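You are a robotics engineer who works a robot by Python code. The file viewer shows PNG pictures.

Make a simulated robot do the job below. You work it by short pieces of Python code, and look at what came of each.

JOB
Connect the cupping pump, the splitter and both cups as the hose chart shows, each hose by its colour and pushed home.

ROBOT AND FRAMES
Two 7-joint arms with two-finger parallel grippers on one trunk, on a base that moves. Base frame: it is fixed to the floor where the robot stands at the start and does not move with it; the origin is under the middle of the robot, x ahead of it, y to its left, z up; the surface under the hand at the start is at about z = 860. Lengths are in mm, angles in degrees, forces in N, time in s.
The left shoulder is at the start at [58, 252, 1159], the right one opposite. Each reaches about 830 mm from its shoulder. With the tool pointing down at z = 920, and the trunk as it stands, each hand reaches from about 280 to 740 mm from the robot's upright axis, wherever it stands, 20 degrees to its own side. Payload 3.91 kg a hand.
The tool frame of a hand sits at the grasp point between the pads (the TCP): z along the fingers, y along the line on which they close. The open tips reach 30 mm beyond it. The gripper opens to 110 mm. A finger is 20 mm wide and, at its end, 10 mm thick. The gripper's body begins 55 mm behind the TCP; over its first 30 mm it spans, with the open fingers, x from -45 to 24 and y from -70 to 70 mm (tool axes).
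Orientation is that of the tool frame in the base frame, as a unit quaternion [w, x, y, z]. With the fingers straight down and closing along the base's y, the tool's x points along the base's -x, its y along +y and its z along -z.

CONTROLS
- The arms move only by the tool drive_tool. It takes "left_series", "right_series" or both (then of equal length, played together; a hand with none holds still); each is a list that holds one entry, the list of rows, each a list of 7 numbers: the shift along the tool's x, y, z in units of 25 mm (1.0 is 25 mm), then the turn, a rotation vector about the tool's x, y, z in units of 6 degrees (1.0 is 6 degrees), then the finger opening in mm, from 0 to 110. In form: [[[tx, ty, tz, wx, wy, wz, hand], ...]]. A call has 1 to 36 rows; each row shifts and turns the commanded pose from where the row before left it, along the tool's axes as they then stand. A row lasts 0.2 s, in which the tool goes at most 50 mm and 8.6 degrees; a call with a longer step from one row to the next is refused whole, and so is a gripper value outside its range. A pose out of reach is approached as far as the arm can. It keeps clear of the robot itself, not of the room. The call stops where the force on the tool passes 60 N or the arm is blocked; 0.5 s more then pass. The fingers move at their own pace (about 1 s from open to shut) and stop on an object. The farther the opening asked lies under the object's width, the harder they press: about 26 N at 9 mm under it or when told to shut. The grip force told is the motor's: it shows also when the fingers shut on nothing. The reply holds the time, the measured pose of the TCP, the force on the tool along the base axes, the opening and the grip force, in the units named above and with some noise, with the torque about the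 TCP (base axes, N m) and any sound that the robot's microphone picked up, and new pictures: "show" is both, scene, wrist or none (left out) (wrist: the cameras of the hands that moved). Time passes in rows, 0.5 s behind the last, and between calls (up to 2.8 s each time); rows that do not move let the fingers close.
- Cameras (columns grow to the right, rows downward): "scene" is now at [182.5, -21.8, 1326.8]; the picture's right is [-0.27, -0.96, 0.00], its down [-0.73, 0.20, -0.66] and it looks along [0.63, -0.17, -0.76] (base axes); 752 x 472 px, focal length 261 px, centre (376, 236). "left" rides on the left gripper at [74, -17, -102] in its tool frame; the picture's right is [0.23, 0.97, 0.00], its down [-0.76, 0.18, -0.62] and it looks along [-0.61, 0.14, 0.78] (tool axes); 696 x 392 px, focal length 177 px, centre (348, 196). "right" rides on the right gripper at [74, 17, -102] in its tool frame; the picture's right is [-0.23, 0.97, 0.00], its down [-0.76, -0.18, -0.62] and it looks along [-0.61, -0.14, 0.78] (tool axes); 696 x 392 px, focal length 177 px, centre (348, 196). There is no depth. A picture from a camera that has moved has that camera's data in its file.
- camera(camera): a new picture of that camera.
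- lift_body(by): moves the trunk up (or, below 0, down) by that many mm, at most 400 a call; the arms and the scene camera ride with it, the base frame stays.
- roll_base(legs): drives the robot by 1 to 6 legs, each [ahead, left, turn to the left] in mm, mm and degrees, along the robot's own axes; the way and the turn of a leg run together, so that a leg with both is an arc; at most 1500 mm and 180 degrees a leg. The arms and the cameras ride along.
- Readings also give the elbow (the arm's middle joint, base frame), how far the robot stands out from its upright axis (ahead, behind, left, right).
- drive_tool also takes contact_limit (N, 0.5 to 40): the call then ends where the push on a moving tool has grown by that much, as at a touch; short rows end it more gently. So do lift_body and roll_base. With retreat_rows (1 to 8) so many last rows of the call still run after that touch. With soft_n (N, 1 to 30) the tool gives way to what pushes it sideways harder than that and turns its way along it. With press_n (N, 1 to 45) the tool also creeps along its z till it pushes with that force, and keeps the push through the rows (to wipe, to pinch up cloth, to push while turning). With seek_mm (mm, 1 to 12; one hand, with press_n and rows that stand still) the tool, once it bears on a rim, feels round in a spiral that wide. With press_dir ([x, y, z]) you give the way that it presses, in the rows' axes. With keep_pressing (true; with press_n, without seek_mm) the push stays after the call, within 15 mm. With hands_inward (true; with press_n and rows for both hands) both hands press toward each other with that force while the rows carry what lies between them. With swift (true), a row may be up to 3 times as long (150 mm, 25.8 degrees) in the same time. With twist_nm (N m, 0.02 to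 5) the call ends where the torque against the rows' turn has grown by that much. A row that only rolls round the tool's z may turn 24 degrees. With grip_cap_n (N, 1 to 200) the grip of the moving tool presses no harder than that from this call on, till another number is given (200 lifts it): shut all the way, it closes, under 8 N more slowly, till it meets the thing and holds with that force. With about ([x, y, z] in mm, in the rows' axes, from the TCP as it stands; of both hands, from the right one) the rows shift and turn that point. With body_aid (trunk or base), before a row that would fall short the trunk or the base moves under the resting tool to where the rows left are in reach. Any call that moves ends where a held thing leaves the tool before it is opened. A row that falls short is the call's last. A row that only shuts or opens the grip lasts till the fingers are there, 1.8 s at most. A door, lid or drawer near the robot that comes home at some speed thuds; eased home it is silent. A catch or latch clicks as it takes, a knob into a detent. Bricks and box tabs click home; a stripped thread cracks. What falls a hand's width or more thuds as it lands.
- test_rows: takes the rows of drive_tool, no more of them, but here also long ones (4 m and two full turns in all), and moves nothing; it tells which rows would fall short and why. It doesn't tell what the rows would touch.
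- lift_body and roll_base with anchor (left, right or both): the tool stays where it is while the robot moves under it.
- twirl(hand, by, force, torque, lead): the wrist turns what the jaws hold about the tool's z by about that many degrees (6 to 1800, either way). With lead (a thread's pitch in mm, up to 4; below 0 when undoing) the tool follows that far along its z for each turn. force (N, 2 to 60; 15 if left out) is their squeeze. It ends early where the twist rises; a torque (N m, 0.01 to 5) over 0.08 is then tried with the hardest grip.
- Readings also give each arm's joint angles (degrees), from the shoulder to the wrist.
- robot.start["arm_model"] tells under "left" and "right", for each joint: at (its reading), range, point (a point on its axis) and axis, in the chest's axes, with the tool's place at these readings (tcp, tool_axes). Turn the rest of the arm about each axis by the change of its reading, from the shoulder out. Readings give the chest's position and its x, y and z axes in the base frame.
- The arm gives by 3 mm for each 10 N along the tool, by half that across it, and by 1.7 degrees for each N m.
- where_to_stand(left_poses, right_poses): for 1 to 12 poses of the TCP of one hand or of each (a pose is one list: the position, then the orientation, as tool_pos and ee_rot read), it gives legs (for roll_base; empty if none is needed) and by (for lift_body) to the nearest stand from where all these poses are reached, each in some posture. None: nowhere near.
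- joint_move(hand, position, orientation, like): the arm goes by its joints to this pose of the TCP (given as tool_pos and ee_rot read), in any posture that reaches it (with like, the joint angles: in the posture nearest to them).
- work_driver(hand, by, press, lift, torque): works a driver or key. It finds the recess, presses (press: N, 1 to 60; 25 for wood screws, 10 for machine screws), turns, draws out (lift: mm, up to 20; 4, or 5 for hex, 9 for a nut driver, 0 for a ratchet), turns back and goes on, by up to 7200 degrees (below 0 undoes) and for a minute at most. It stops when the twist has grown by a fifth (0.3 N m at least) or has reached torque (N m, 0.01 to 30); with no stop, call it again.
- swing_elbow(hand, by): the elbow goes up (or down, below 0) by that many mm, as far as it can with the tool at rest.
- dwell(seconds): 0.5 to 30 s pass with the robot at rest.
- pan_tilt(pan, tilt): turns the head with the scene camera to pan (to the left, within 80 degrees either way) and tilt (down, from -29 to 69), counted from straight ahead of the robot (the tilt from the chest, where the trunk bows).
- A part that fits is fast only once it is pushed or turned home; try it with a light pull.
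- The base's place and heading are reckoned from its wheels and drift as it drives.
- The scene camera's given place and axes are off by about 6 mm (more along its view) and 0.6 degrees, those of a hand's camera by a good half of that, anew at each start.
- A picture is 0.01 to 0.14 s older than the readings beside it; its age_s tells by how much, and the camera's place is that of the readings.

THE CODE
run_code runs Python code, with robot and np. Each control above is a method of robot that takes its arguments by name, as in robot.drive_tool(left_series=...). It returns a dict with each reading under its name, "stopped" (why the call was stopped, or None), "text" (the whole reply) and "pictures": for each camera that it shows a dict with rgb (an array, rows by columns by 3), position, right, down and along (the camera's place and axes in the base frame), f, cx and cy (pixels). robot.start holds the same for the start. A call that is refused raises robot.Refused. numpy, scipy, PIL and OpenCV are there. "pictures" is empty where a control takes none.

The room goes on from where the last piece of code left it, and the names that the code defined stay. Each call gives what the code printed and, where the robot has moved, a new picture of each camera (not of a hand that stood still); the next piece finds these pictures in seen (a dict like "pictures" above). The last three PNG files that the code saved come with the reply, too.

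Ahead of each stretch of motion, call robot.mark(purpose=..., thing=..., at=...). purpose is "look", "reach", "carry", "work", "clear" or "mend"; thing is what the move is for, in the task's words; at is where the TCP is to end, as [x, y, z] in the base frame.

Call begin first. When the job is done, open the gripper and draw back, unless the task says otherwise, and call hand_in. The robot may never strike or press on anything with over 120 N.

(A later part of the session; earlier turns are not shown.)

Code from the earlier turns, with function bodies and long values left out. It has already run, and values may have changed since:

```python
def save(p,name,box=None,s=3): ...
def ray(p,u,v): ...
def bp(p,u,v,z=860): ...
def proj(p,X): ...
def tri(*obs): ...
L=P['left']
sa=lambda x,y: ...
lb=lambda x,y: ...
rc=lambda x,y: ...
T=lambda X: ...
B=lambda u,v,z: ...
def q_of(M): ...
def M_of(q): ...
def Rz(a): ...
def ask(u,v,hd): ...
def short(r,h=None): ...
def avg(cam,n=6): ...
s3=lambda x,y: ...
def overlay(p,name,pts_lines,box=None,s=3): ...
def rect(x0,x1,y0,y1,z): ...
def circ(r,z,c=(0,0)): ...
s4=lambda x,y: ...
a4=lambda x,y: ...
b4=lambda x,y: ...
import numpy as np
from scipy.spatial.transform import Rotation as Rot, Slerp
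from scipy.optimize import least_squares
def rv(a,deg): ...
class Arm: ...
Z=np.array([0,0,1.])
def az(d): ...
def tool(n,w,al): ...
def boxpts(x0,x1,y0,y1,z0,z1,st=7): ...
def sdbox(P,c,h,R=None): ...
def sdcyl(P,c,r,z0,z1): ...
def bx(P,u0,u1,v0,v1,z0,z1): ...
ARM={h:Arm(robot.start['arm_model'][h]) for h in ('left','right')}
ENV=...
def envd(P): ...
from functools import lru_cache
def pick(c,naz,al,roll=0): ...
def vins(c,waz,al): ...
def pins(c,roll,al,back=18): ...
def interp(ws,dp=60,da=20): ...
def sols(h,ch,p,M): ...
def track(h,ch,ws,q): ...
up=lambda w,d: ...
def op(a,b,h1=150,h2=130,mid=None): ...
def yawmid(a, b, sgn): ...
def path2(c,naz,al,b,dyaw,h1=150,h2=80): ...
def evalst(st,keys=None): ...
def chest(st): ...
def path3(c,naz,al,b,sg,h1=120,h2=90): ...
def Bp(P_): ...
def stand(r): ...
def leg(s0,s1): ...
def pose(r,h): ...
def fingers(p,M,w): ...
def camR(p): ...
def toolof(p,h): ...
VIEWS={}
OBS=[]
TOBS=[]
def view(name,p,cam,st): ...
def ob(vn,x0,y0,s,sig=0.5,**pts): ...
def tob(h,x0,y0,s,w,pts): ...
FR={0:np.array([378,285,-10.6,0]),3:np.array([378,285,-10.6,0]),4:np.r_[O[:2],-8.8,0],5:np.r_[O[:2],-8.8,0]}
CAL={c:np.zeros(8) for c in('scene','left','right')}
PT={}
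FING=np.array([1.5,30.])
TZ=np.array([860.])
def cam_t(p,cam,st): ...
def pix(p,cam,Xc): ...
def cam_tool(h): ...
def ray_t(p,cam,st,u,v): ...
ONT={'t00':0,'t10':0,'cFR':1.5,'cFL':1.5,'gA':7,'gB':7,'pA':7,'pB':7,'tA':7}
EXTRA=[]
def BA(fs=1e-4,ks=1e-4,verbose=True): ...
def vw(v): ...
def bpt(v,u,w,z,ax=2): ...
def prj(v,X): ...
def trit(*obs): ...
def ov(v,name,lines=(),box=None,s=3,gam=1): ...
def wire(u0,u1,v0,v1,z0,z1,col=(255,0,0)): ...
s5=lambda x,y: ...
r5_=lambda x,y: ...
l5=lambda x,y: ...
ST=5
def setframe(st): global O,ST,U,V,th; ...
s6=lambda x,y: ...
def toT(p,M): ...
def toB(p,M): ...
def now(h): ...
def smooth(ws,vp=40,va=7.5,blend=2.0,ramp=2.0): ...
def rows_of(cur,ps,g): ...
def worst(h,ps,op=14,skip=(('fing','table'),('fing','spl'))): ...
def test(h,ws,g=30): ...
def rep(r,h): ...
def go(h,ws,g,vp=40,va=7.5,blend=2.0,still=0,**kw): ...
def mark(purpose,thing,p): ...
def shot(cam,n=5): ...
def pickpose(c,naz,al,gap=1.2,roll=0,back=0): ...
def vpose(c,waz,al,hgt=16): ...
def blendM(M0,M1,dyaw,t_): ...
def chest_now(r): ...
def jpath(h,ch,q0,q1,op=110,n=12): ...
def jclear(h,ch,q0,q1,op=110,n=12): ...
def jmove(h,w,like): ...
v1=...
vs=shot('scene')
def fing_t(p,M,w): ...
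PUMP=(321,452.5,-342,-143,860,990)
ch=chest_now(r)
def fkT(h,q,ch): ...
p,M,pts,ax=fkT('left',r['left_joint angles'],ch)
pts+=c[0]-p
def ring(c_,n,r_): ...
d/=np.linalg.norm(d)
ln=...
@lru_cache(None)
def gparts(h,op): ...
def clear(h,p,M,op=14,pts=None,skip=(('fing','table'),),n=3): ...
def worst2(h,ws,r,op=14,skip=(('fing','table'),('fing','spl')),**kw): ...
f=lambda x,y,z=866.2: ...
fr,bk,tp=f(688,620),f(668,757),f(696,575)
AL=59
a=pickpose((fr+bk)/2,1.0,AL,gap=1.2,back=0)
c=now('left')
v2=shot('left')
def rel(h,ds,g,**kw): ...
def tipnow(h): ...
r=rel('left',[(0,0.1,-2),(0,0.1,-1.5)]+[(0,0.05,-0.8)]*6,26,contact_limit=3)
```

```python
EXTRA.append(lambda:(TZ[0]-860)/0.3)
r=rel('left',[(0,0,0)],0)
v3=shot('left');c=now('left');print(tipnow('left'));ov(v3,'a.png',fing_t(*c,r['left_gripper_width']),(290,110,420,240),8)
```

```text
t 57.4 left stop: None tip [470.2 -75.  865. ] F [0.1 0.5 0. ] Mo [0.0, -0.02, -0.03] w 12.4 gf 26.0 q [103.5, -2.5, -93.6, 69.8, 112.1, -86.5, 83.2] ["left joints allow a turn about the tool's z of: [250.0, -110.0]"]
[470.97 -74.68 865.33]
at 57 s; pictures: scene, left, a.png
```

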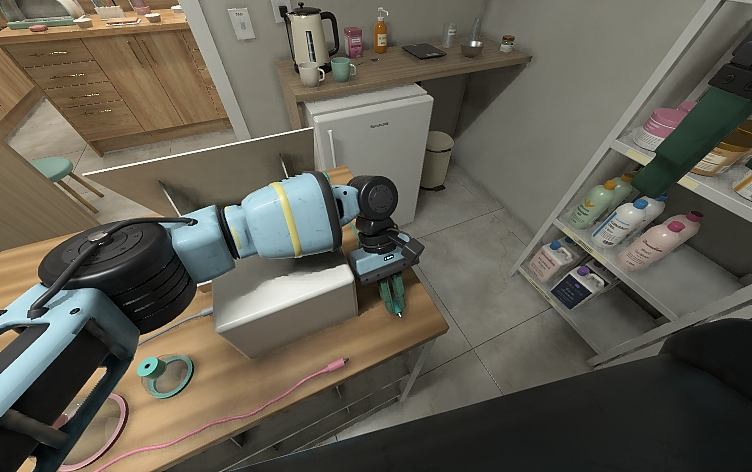

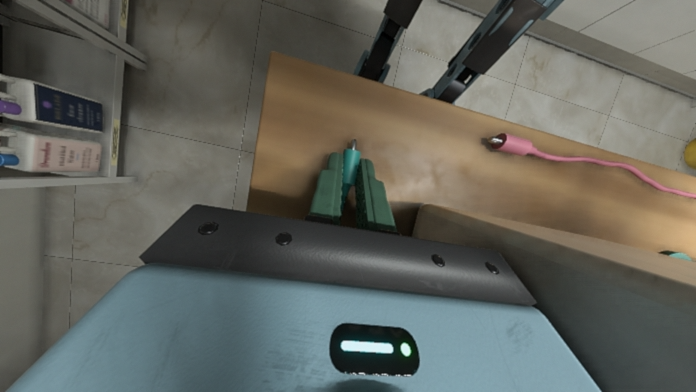

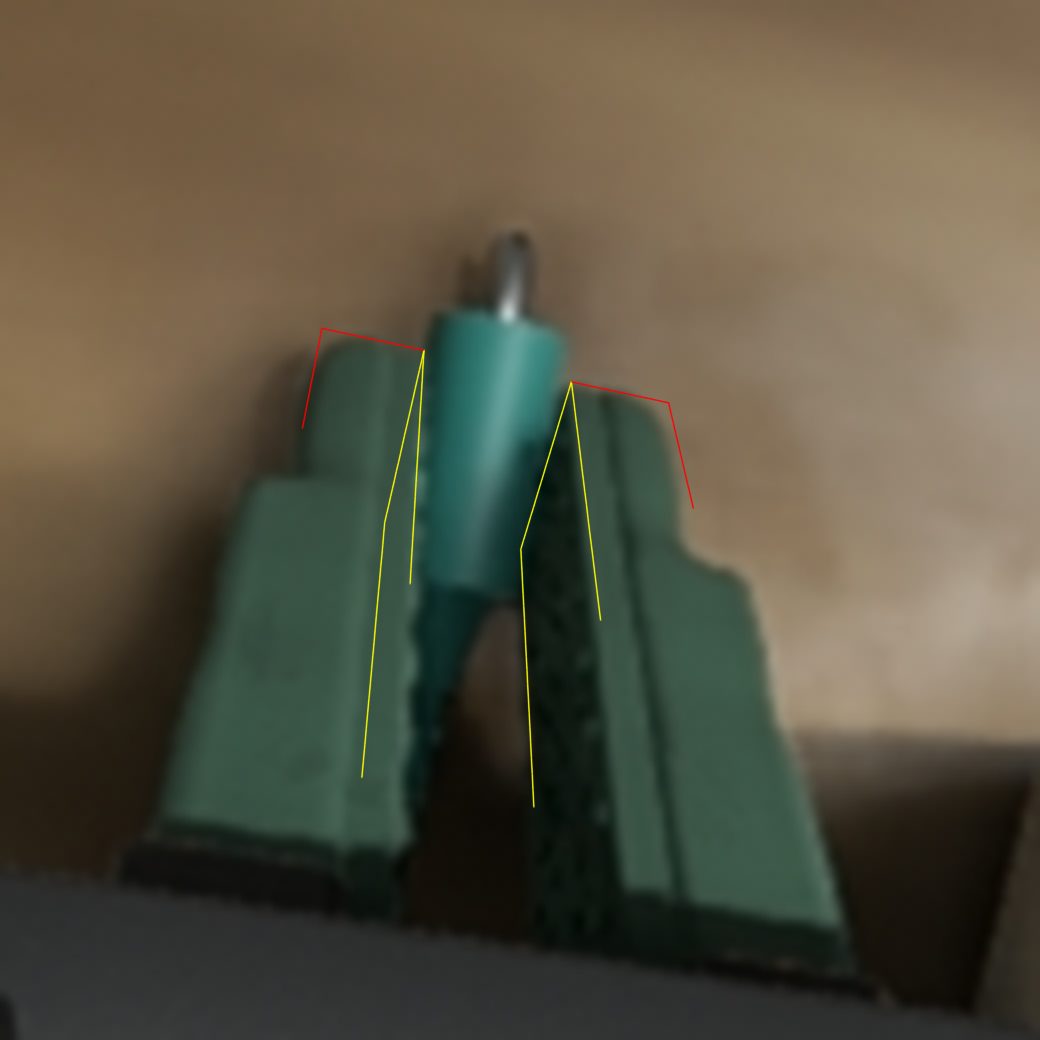

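```python
def intool(v,u,w,y=0.0):
    p,h,st=vw(v);o,Rc=cam_tool(h);d=Rc@np.array([(u-p['cx'])/p['f'],(w-p['cy'])/p['f'],1]);return o+d*(y-o[1])/d[1]
tp=bpt(v3,290+517/8,110+231/8,867);fr=bpt(v3,290+503/8,110+328/8,867)
NT=c[1].T@(tp-c[0]);NF=c[1].T@(fr-c[0]);ND=c[1].T@az(1.0);print(NT,NF,ND)
b=vpose(PT['FACE'],-98,AL,13)
mark("carry","teal hose to the splitter's FACE port",b[0])
lift=up(a,(10,0,270))
print(worst2('left',[lift],r),test('left',[lift],0))
r=go('left',[up(a,30),lift],0,vp=26,blend=3)
v4=shot('left');vs=shot('scene');ov(v4,'a.png',[],(290,110,420,240),8);ov(vs,'b.png',[],(260,60,620,360),4)
```

```text
[19.74 -0.27 40.11] [11.67  0.21 35.18] [ 0.85 -0.    0.52]
(9, [(11, 'back', 'pump', 0), (11, 'body', 'pump', 0), (21, 'fore', 'pump', 0), (32, 'neck', 'pump', 0), (45, 'fing', 'pump', 0)], [127.0, -5.0, -77.0, 67.0, 129.0, -105.0, 95.0]) every row is in reach
t 60.5 left stop: None tip [ 482.4  -73.  1135.4] F [ 0.3 -0.4 -0.1] Mo [-0.01, -0.01, -0.03] w 12.4 gf 25.8 q [126.8, -4.5, -76.2, 67.3, 128.8, -105.1, 96.5] ["left joints allow a turn about the tool's z of: [270.0, -90.0]"]
at 61 s; pictures: scene, left, a.png, b.png
```

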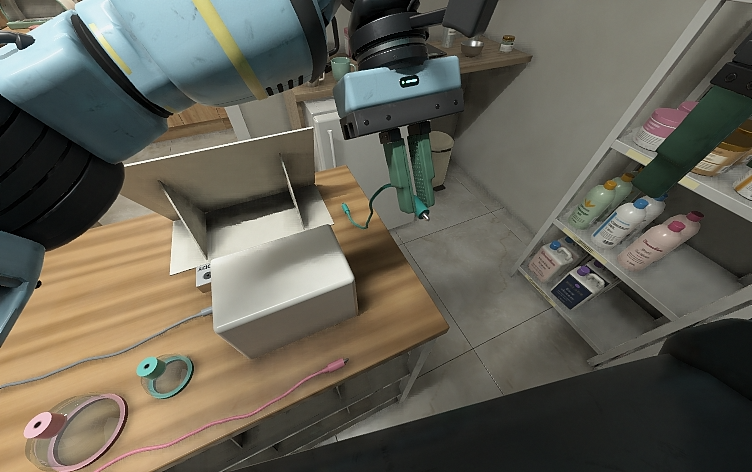

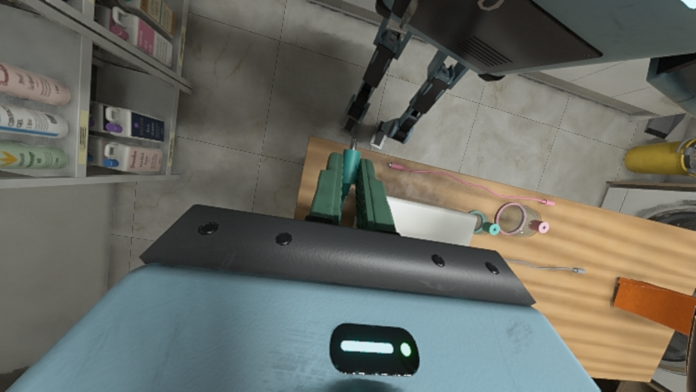

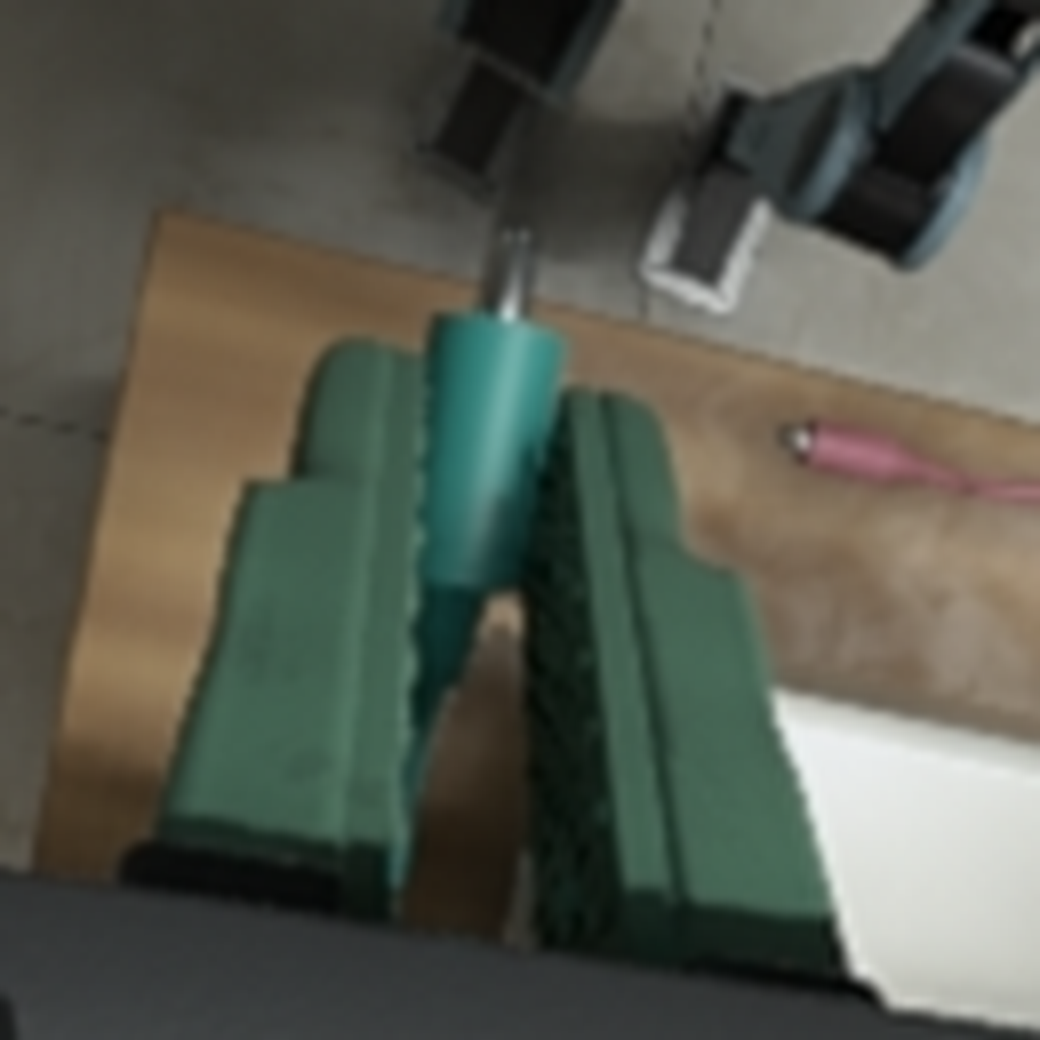

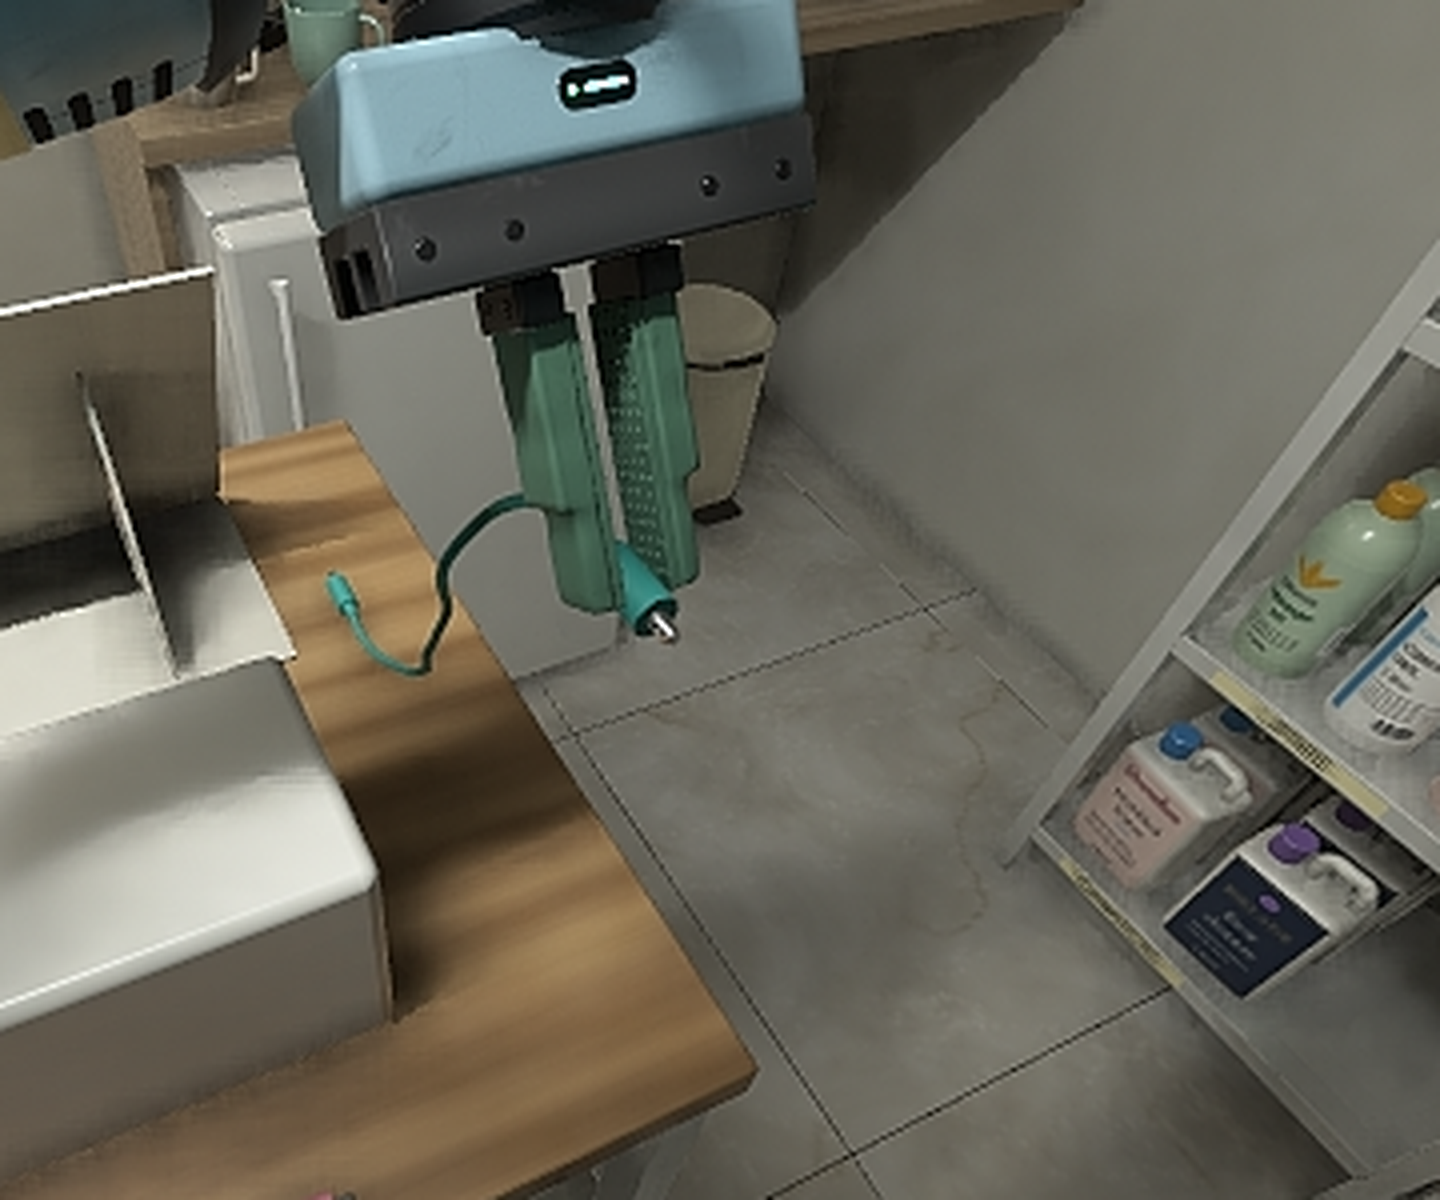

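```python
print('tB',bpt(vs,260+340/4,60+592/4,867))
c=now('left');print('nozzle seen by scene vs model',prj(vs,c[0]+c[1]@NT),(260+670/4,60+637/4))
def attip(t_,M): return (np.array(t_,float)-30*M[:,2],M)
FACE=PT['FACE'].copy()
ws=[attip((390,-115,1110),blendM(a[1],b[1],-99,.33)),attip((310,-215,1065),blendM(a[1],b[1],-99,.72)),attip((280,-295,1010),b[1]),attip((268,-299,965),b[1])]
print(worst2('left',ws+[b],r,vp=30,va=7));print(test('left',ws+[b],0))
```

```text
tB [172.22 -70.02 867.  ]
nozzle seen by scene vs model [[426.73 220.76]] (427.5, 219.25)
(25, [(17, 'back', 'pump', 23), (17, 'cam', 'table', 24), (21, 'body', 'gus', 24), (24, 'cam', 'spl', 24), (25, 'fing', 'pump', 19)], [78.0, 50.0, -61.0, 87.0, 121.0, -59.0, -70.0])
every row is in reach
at 64 s; pictures: scene
```

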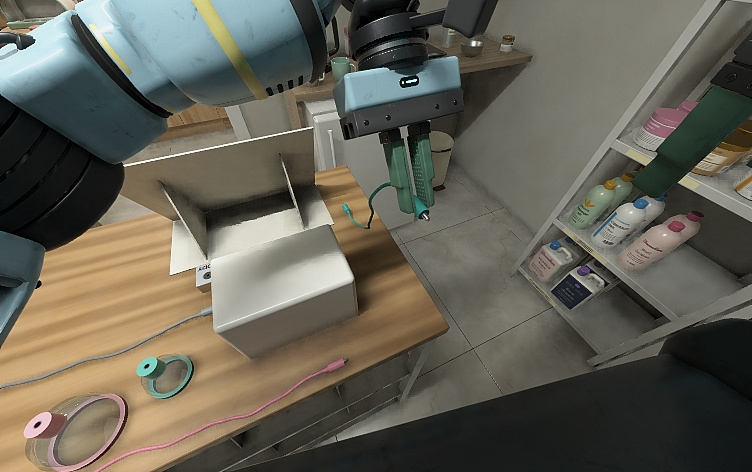

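```python
r=go('left',ws[:2]+[attip((278,-297,1003),b[1]),attip((270,-299,975),b[1])],0,vp=28,va=6.5,blend=3,still=1)
v5=shot('left');vs=shot('scene');c=now('left');print(c[0]+c[1]@NT)
mk=lambda:[(X,(255,0,0)) for X in PT.values()]
ov(v5,'a.png',mk(),None,2.3);ov(v5,'b.png',[],(230,0,480,200),6.5,0.8)
```

```text
t 69.3 left stop: None tip [ 270.2 -295.1  974.9] F [ 0.4 -0.5  0. ] Mo [-0.01, 0.0, -0.01] w 12.4 gf 26.4 q [85.3, 52.8, -60.8, 94.0, 122.3, -60.6, -61.3] ["left joints allow a turn about the tool's z of: [110.0, -260.0]"]
[ 270.79 -297.52  953.6 ]
at 69 s; pictures: scene, left, a.png, b.png
```

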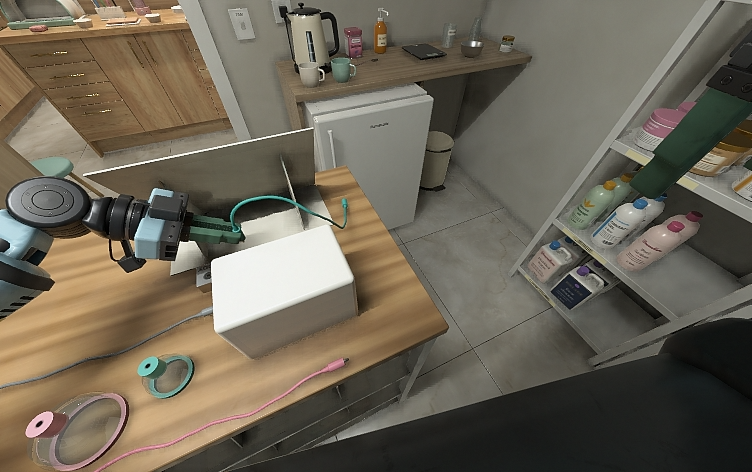

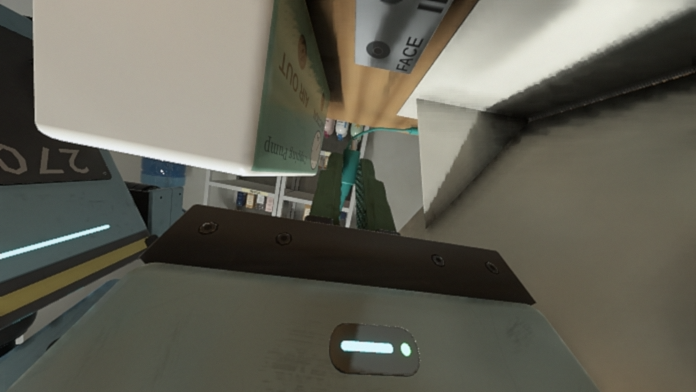

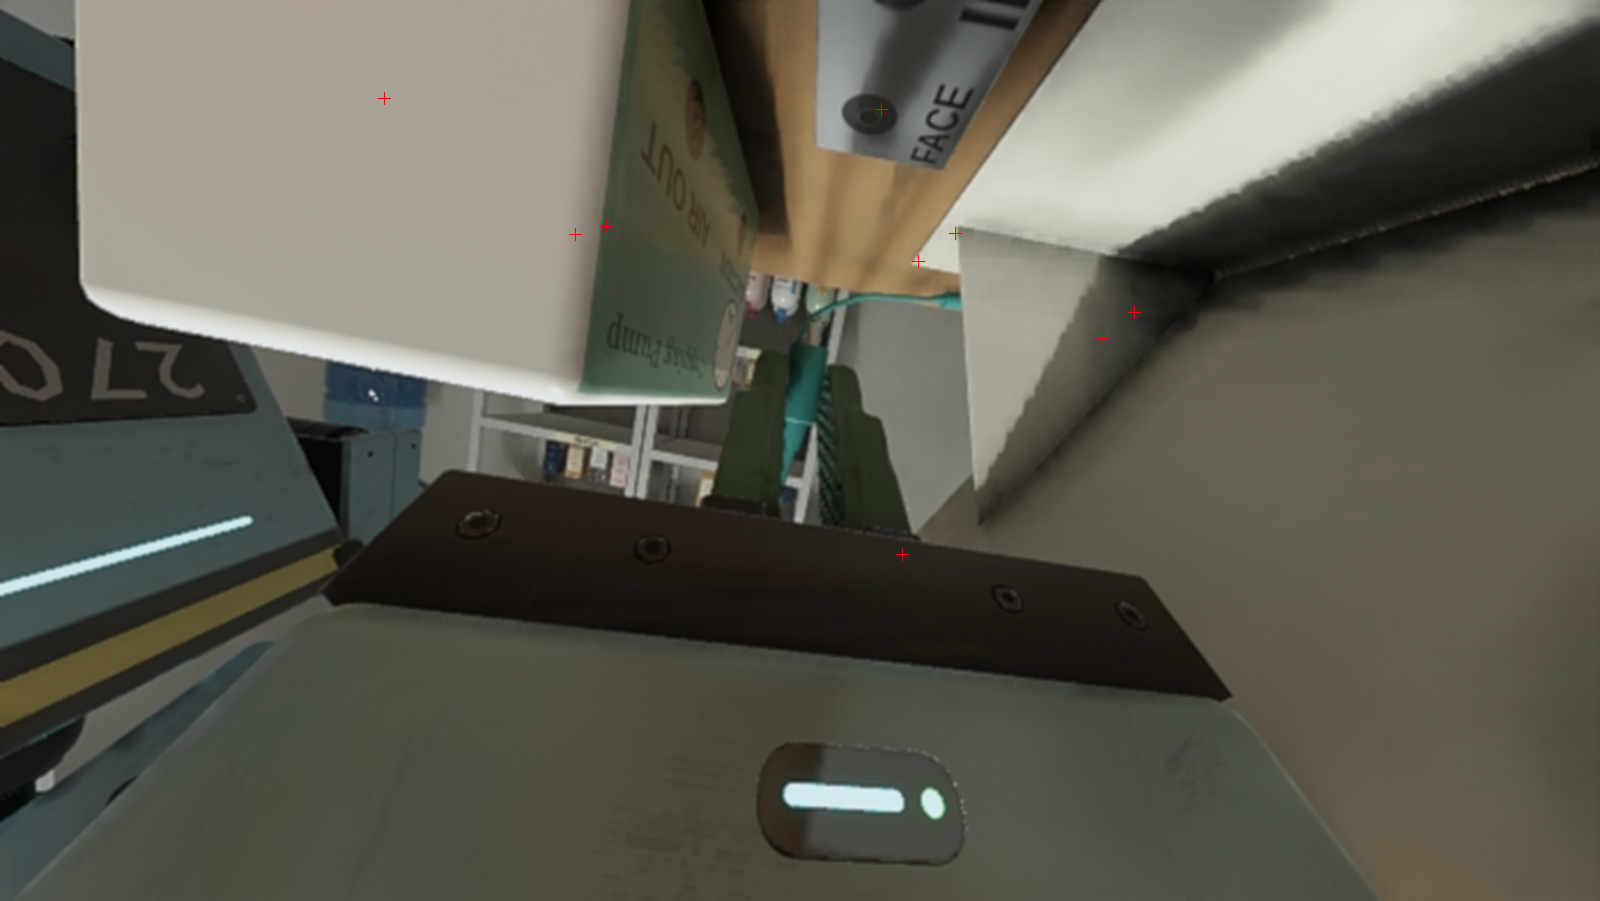

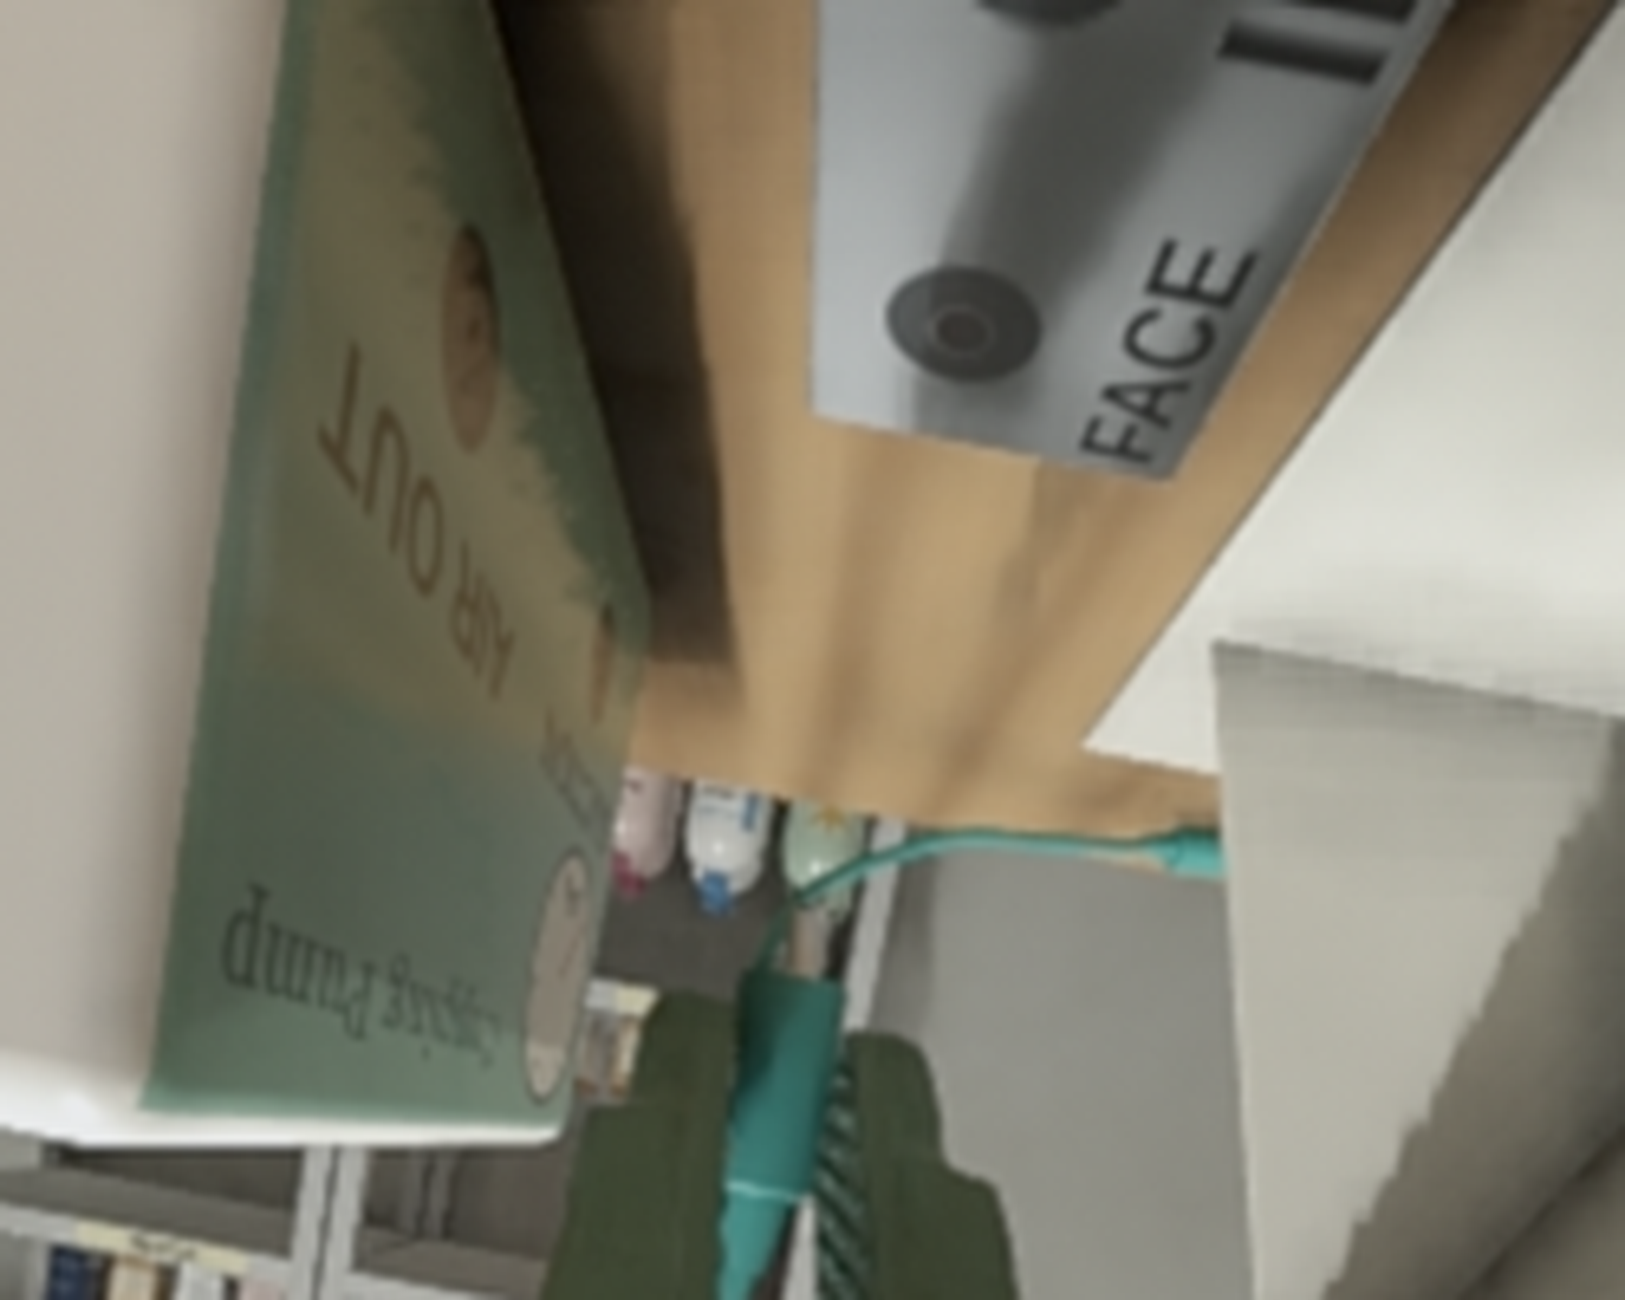

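```python
import inspect
DV={}
def cam_t(p,cam,st):
    k=CAL[cam];Rc=p.get('_R')
    if Rc is None: Rc=p['_R']=camR(p)
    o=np.array(p['position'])+Rc@k[:3]+p.get('_d',0);Rc=Rc@Rot.from_rotvec(np.radians(k[3:6])).as_matrix()
    f=FR[st];Rm=rv(Z,-f[2]);return Rm@(o-np.array([f[0],f[1],f[3]])),Rm@Rc
def BA(verbose=False):
    names=sorted({o[1] for o in OBS})
    for n in names:
        if n not in PT:
            o_=[o for o in OBS if o[1]==n][0];o,d=ray_t(*VIEWS[o_[0]],o_[2],o_[3]);PT[n]=o+d*(888-o[2])/d[2]
    grp={vn:[o for o in OBS if o[0]==vn] for vn in VIEWS};grp={k:v for k,v in grp.items() if v}
    ds=[VIEWS[vn][0].setdefault('_d',np.zeros(3)) for vn in grp]
    arrs=[CAL[c][:6] for c in CAL]+[FR[s][:3] for s in FR]+[PT[n] for n in names]+[FING,TZ]+ds
    for s in FR: FR[s][3]=0
    for c in CAL: CAL[c][6:]=0
    def setx(x):
        i=0
        for a in arrs: a[:]=x[i:i+len(a)];i+=len(a)
    def res(x,det=False):
        setx(x);out=[];D={}
        for vn,os_ in grp.items():
            p,cam,st=VIEWS[vn];o,Rc=cam_t(p,cam,st)
            e=pix(p,cam,(np.array([PT[a[1]] for a in os_])-o)@Rc)-np.array([a[2:4] for a in os_])
            if det: D[vn]={a[1]:b.round(1).tolist() for a,b in zip(os_,e) if np.hypot(*b)>0.9}
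            out.append((e/np.array([[a[4]] for a in os_])).ravel())
        ct={h:cam_tool(h) for h in('left','right')}
        for h,sx,sy,w,u,v in TOBS:
            o,Rc=ct[h];e=pix(L,h,(np.array([10*sx,sy*(w/2+FING[0]),FING[1]])-o)@Rc)-[u,v];out.append(e/0.5)
        for c in CAL:
            f=1 if c=='scene' else .6;out.append(CAL[c][:6]/np.array([4*f,4*f,9*f,.5*f,.5*f,.5*f]))
        out+=[d/0.7 for d in ds]
        out.append([PT['t10'][0]-542,PT['t10'][1],PT['t00'][1],(FING[0]-1)/1,(FING[1]-30)/.5]+[(PT[n][2]-TZ[0]-z)/.7 for n,z in ONT.items() if n in names]+[f() for f in EXTRA])
        return D if det else np.concatenate(out)
    s=least_squares(res,np.concatenate(arrs),loss='soft_l1',f_scale=2,x_scale='jac',max_nfev=25);D=res(s.x,True);setframe(ST)
    print('cost',round(s.cost,1),'n',len(s.fun)-len(s.x),'FING',FING,'TZ',TZ,{c:CAL[c][:6].round(2).tolist() for c in CAL},{k:v for k,v in D.items() if v})
ob(v5,230,0,6.5,0.3,FACE=(963,327),AIR=(473,336),SUC=(602,663),cFL=(1082,746),s3=(811,413),s4=(1170,481))
ob('L6',50,0,4,s3=(752,503),s4=(779,581));ob('L5',0,0,3,s3=(277,395));ob('S4',500,60,6,s4=(741,639))
ob('S3',250,130,8,AIR=(331,464));ob('L0',0,0,4,SUC=(826,688))
PT['AIR']=np.array([322,-292,895.]);PT['SUC']=np.array([322,-195,895.])
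EXTRA+=[lambda:(PT['AIR'][2]-PT['SUC'][2])/.3]+[(lambda n=n:(PT[n][2]-PT['FACE'][2])/.3) for n in('IN','BODY','s1','s2','s3','s4')]+[(lambda i=i:(PT['FACE'][i]+PT['BODY'][i]-2*PT['IN'][i])/.3) for i in(0,1)]
BA()
for n in('FACE','IN','BODY','AIR','SUC','s1','s3'): print(n,PT[n])
print('FACE from this view',bpt(v5,230+963/6.5,327/6.5,PT['FACE'][2]),VIEWS[v5][0]['_d'])
def atnoz(X,M,NT): return (np.array(X,float)-M@NT,M)
MB=tool(-Z,az(-98),np.degrees(np.arctan2(ND[0],ND[2])))
r=go('left',[atnoz(PT['FACE']+[0,0,20],MB,NT)],0,vp=14,still=1)
v6=shot('left');c=now('left');print(c[0]+c[1]@NT,c[1]@ND)
ov(v6,'a.png',mk()+[([c[0]+c[1]@NT,c[0]+c[1]@NT*1-Z*((c[0]+c[1]@NT)[2]-PT['FACE'][2])],(255,255,0))],(260,20,440,190),8,0.7)
```

```text
cost 68.3 n 190 FING [ 1.36 30.11] TZ [860.06] {'scene': [-1.66, -4.73, -7.42, 0.39, 0.33, 0.06], 'left': [-0.31, 1.18, 5.77, 0.08, -0.36, 0.04], 'right': [4.61, -0.03, 7.81, -0.32, -0.15, -0.33]} {'L0': {'small': [0.2, 1.0]}, 'R0': {'t00': [0.9, 0.2]}, 'S4': {'s2': [0.3, -1.1], 's4': [-0.9, -0.7]}}
FACE [ 264.78 -298.22  886.84]
IN [ 264.68 -343.61  886.89]
BODY [ 264.56 -388.98  887.02]
AIR [ 322.58 -292.39  894.34]
SUC [ 323.17 -196.63  894.36]
s1 [ 282.32 -411.82  886.78]
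s3 [ 282.27 -277.33  886.87]
FACE from this view [ 264.8  -298.16  886.84] [-0.61 -0.1  -0.44]
t 71.0 left stop: None tip [ 264.7 -297.2  928.1] F [-0.1  0.6 -0.1] Mo [-0.03, 0.02, 0.04] w 12.4 gf 25.9 q [82.3, 51.5, -62.9, 90.4, 122.3, -58.7, -67.1] ["left joints allow a turn about the tool's z of: [110.0, -260.0]"]
[ 264.42 -299.34  906.9 ] [ 0.  0. -1.]
at 71 s; pictures: scene, left, a.png
```

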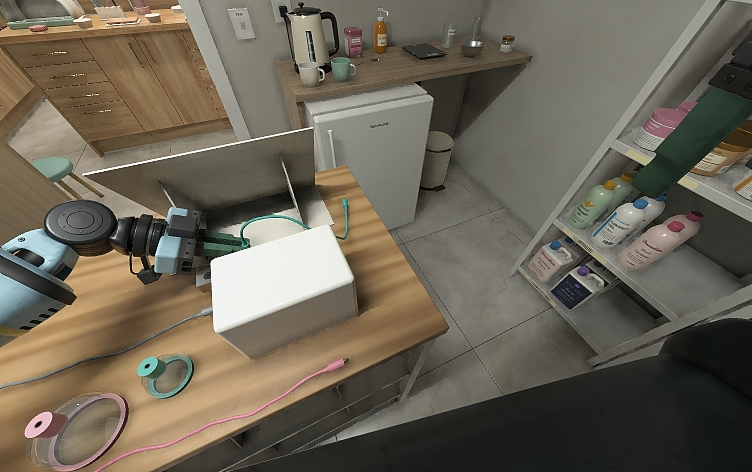

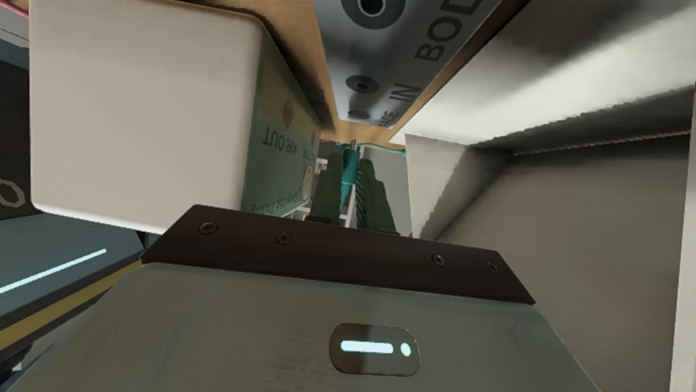

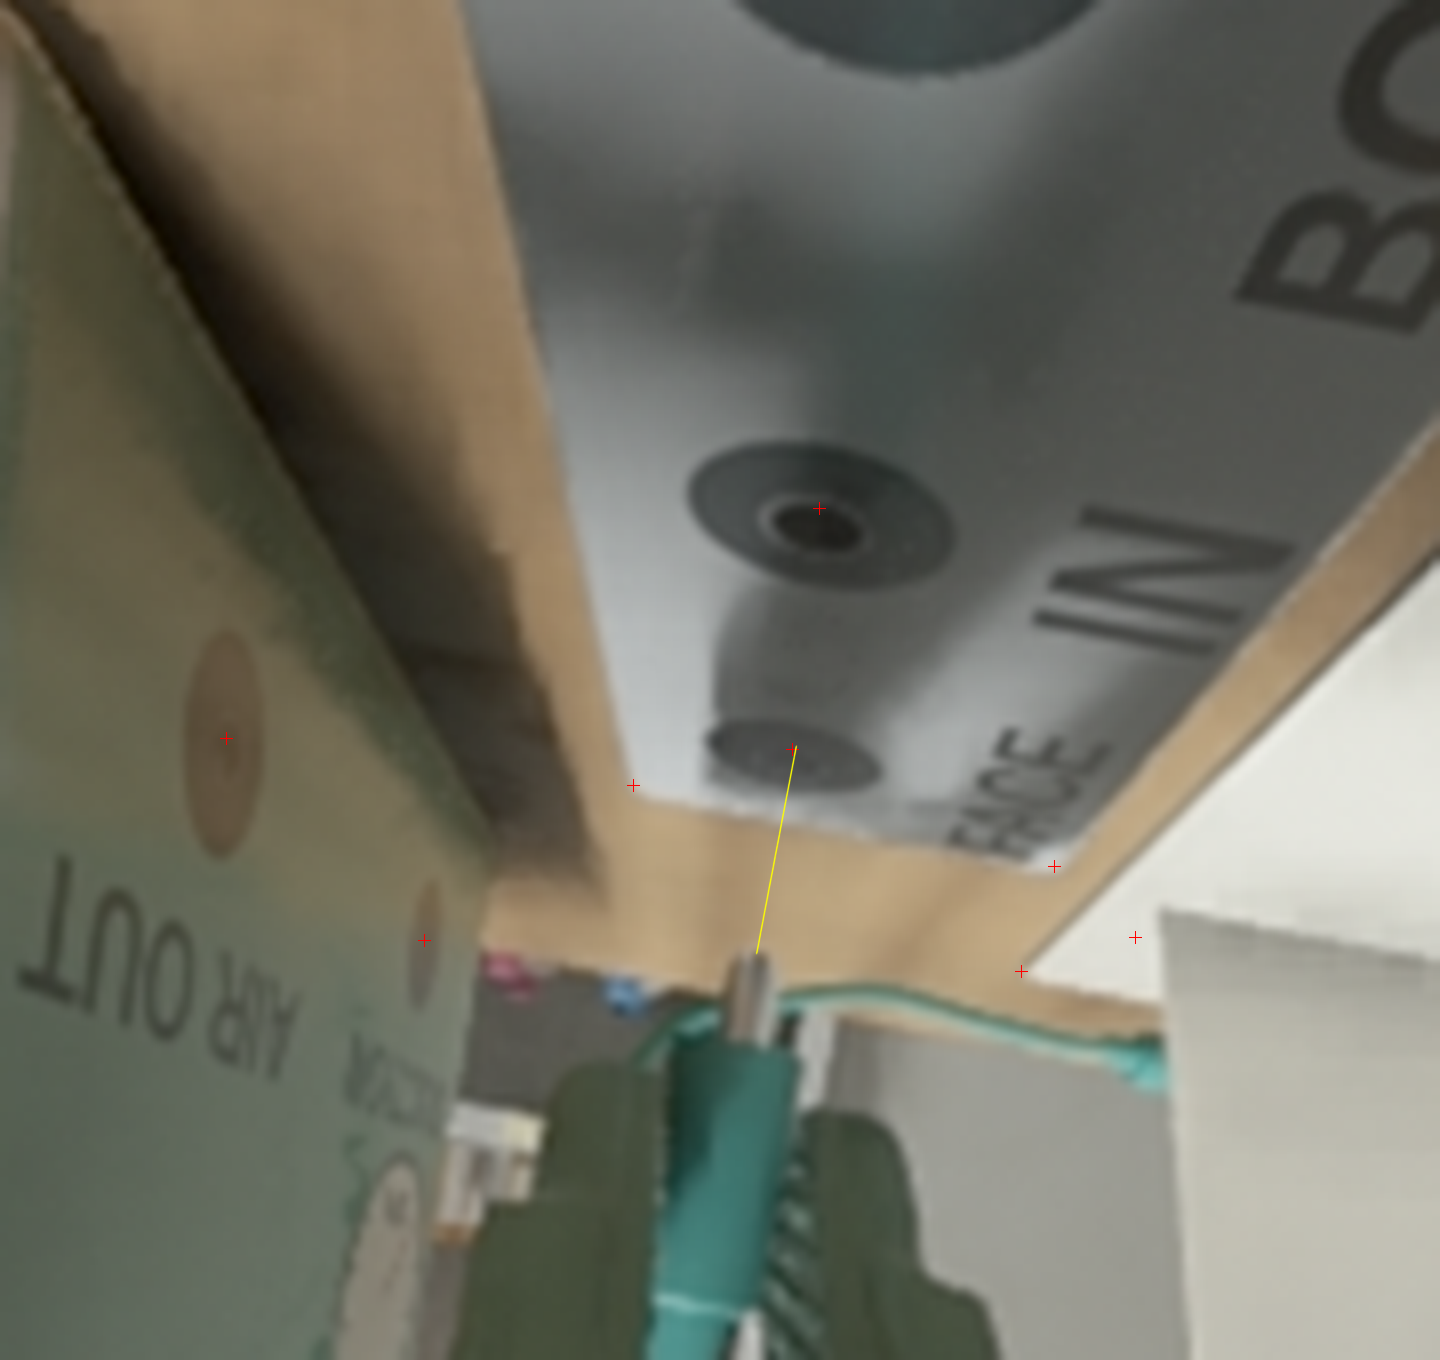

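```python
ob(v6,260,20,8,0.25,FACE=(793,758),IN=(818,526),AIR=(224,746),SUC=(425,946),s3=(636,796),s4=(1053,877),cFL=(1020,975))
BA()
def toolv(v):
    p,h,st=vw(v);t_,M=toolof(p,h);f=FR[st];Rm=rv(Z,-f[2]);return Rm@(t_+p.get('_d',0)-np.array([f[0],f[1],0])),Rm@M
tp=bpt(v3,290+517/8,110+231/8,867);c3=toolv(v3);print('NT new',c3[1].T@(tp-c3[0]),NT);NT=c3[1].T@(tp-c3[0])
c=toolv(v6);nz=c[0]+c[1]@NT
for n in('FACE','IN','BODY','AIR','SUC'): print(n,PT[n])
d=PT['FACE']-nz;print('offset',d,VIEWS[v6][0]['_d'])
d[2]+=3
r=rel('left',[d*.4,d*.35,d*.25,(0,0,0)],0)
v7=shot('left');c=now('left');print(c[0]+c[1]@NT,c[1]@ND)
ov(v7,'a.png',mk(),(280,40,440,190),8,0.7)
```

```text
cost 70.9 n 204 FING [ 1.39 30.14] TZ [860.12] {'scene': [-1.64, -4.77, -7.46, 0.4, 0.33, 0.06], 'left': [-0.3, 1.16, 5.7, 0.07, -0.36, 0.02], 'right': [4.61, -0.06, 7.76, -0.33, -0.15, -0.32]} {'L0': {'small': [0.2, 1.0]}, 'R0': {'t00': [0.9, 0.2]}, 'S4': {'s2': [0.4, -1.1], 's4': [-0.9, -0.7]}}
NT new [19.99 -0.25 40.19] [19.74 -0.27 40.11]
FACE [ 264.73 -298.37  887.09]
IN [ 264.72 -343.64  887.21]
BODY [ 264.67 -388.93  887.25]
AIR [ 322.82 -292.25  894.46]
SUC [ 323.21 -196.42  894.5 ]
offset [  0.16   1.06 -18.86] [ 0.14 -0.02 -0.69]
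t 71.9 left stop: None tip [ 264.4 -296.5  912.7] F [ 0.4  0.2 -1. ] Mo [-0.02, 0.03, -0.06] w 12.4 gf 25.8 q [80.6, 50.7, -62.8, 89.2, 121.9, -58.2, -68.9] ["left joints allow a turn about the tool's z of: [110.0, -260.0]"]
[ 263.73 -298.59  890.38] [ 0. -0. -1.]
at 72 s; pictures: scene, left, a.png
```

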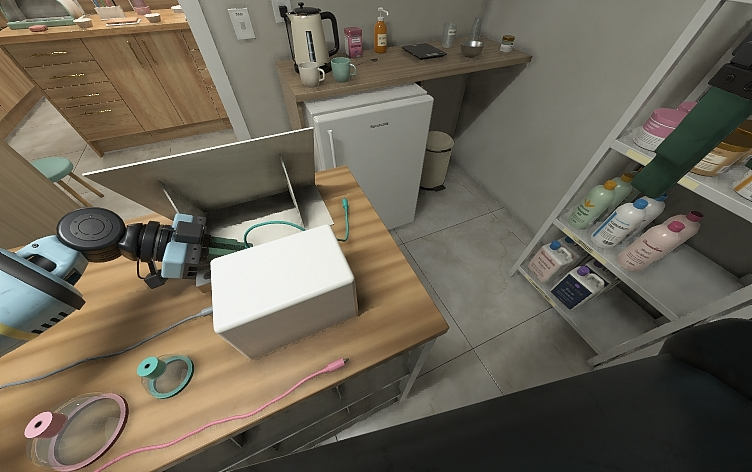

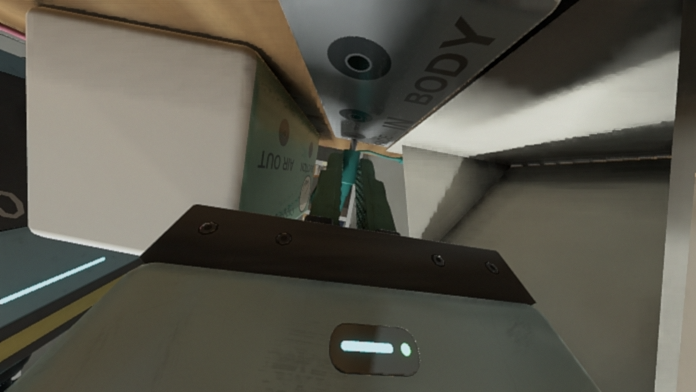

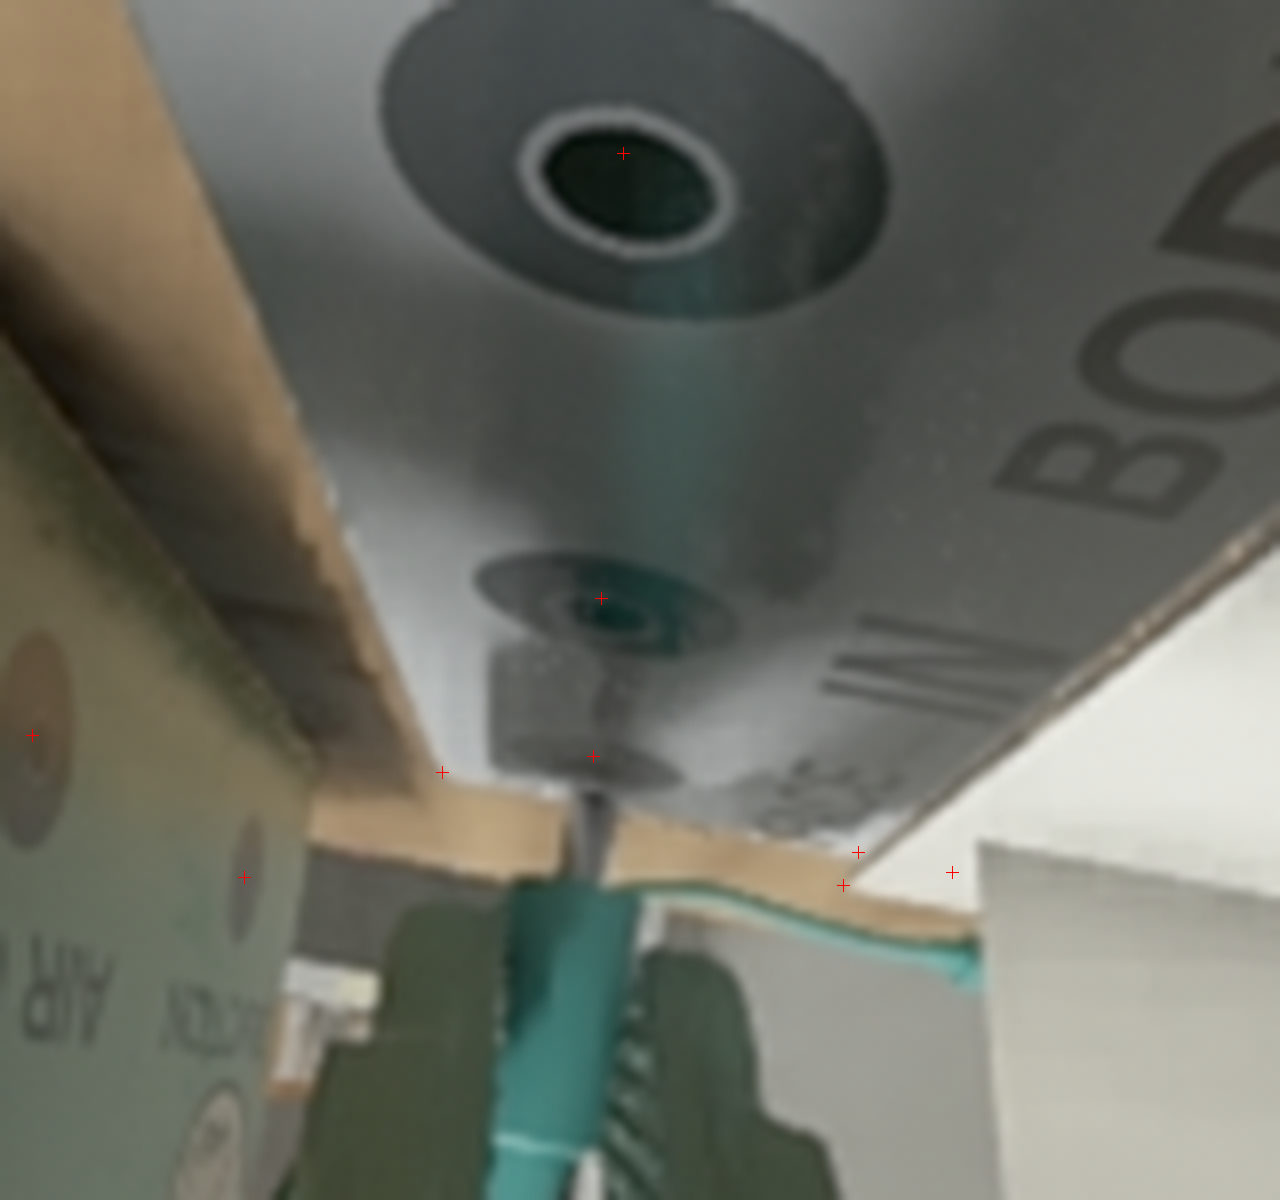

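```python
ob(v7,280,40,8,0.25,BODY=(628,184),IN=(606,612),FACE=(592,763),AIR=(32,742),SUC=(246,880))
BA()
c=toolv(v7);d=PT['FACE']-(c[0]+c[1]@NT);print('offset',d,PT['FACE'])
mark("work","teal hose into the splitter's FACE port",atnoz(PT['FACE']-9*Z,MB,NT)[0])
r=rel('left',[(d[0],d[1],-1)]+[(0,0,-1)]*14,0,contact_limit=12)
v8=shot('left');c=now('left');print(c[0]+c[1]@NT-PT['FACE'],c[1]@ND)
ov(v8,'a.png',[],(290,90,420,200),10,0.7)
```

```text
cost 73.7 n 214 FING [ 1.41 30.16] TZ [860.16] {'scene': [-1.68, -4.85, -7.5, 0.4, 0.34, 0.07], 'left': [-0.28, 1.08, 5.65, 0.05, -0.37, 0.02], 'right': [4.62, -0.09, 7.72, -0.34, -0.15, -0.31]} {'L0': {'small': [0.2, 0.9]}, 'R0': {'t00': [0.9, 0.2]}, 'S4': {'s2': [0.4, -1.1], 's4': [-1.0, -0.7]}}
offset [ 0.82  0.21 -2.58] [ 264.88 -298.59  887.27]
t 75.4 left stop: None tip [ 264.7 -295.7  901.4] F [ 0.8 -1.   7.2] Mo [0.12, -0.06, 0.0] w 12.4 gf 26.2 q [79.3, 50.1, -62.5, 88.2, 122.0, -58.0, -70.3] ["left joints allow a turn about the tool's z of: [100.0, -260.0]", 'heard: snap']
[-1.43  0.19 -6.72] [ 0.  0. -1.]
at 75 s; pictures: scene, left, a.png
```

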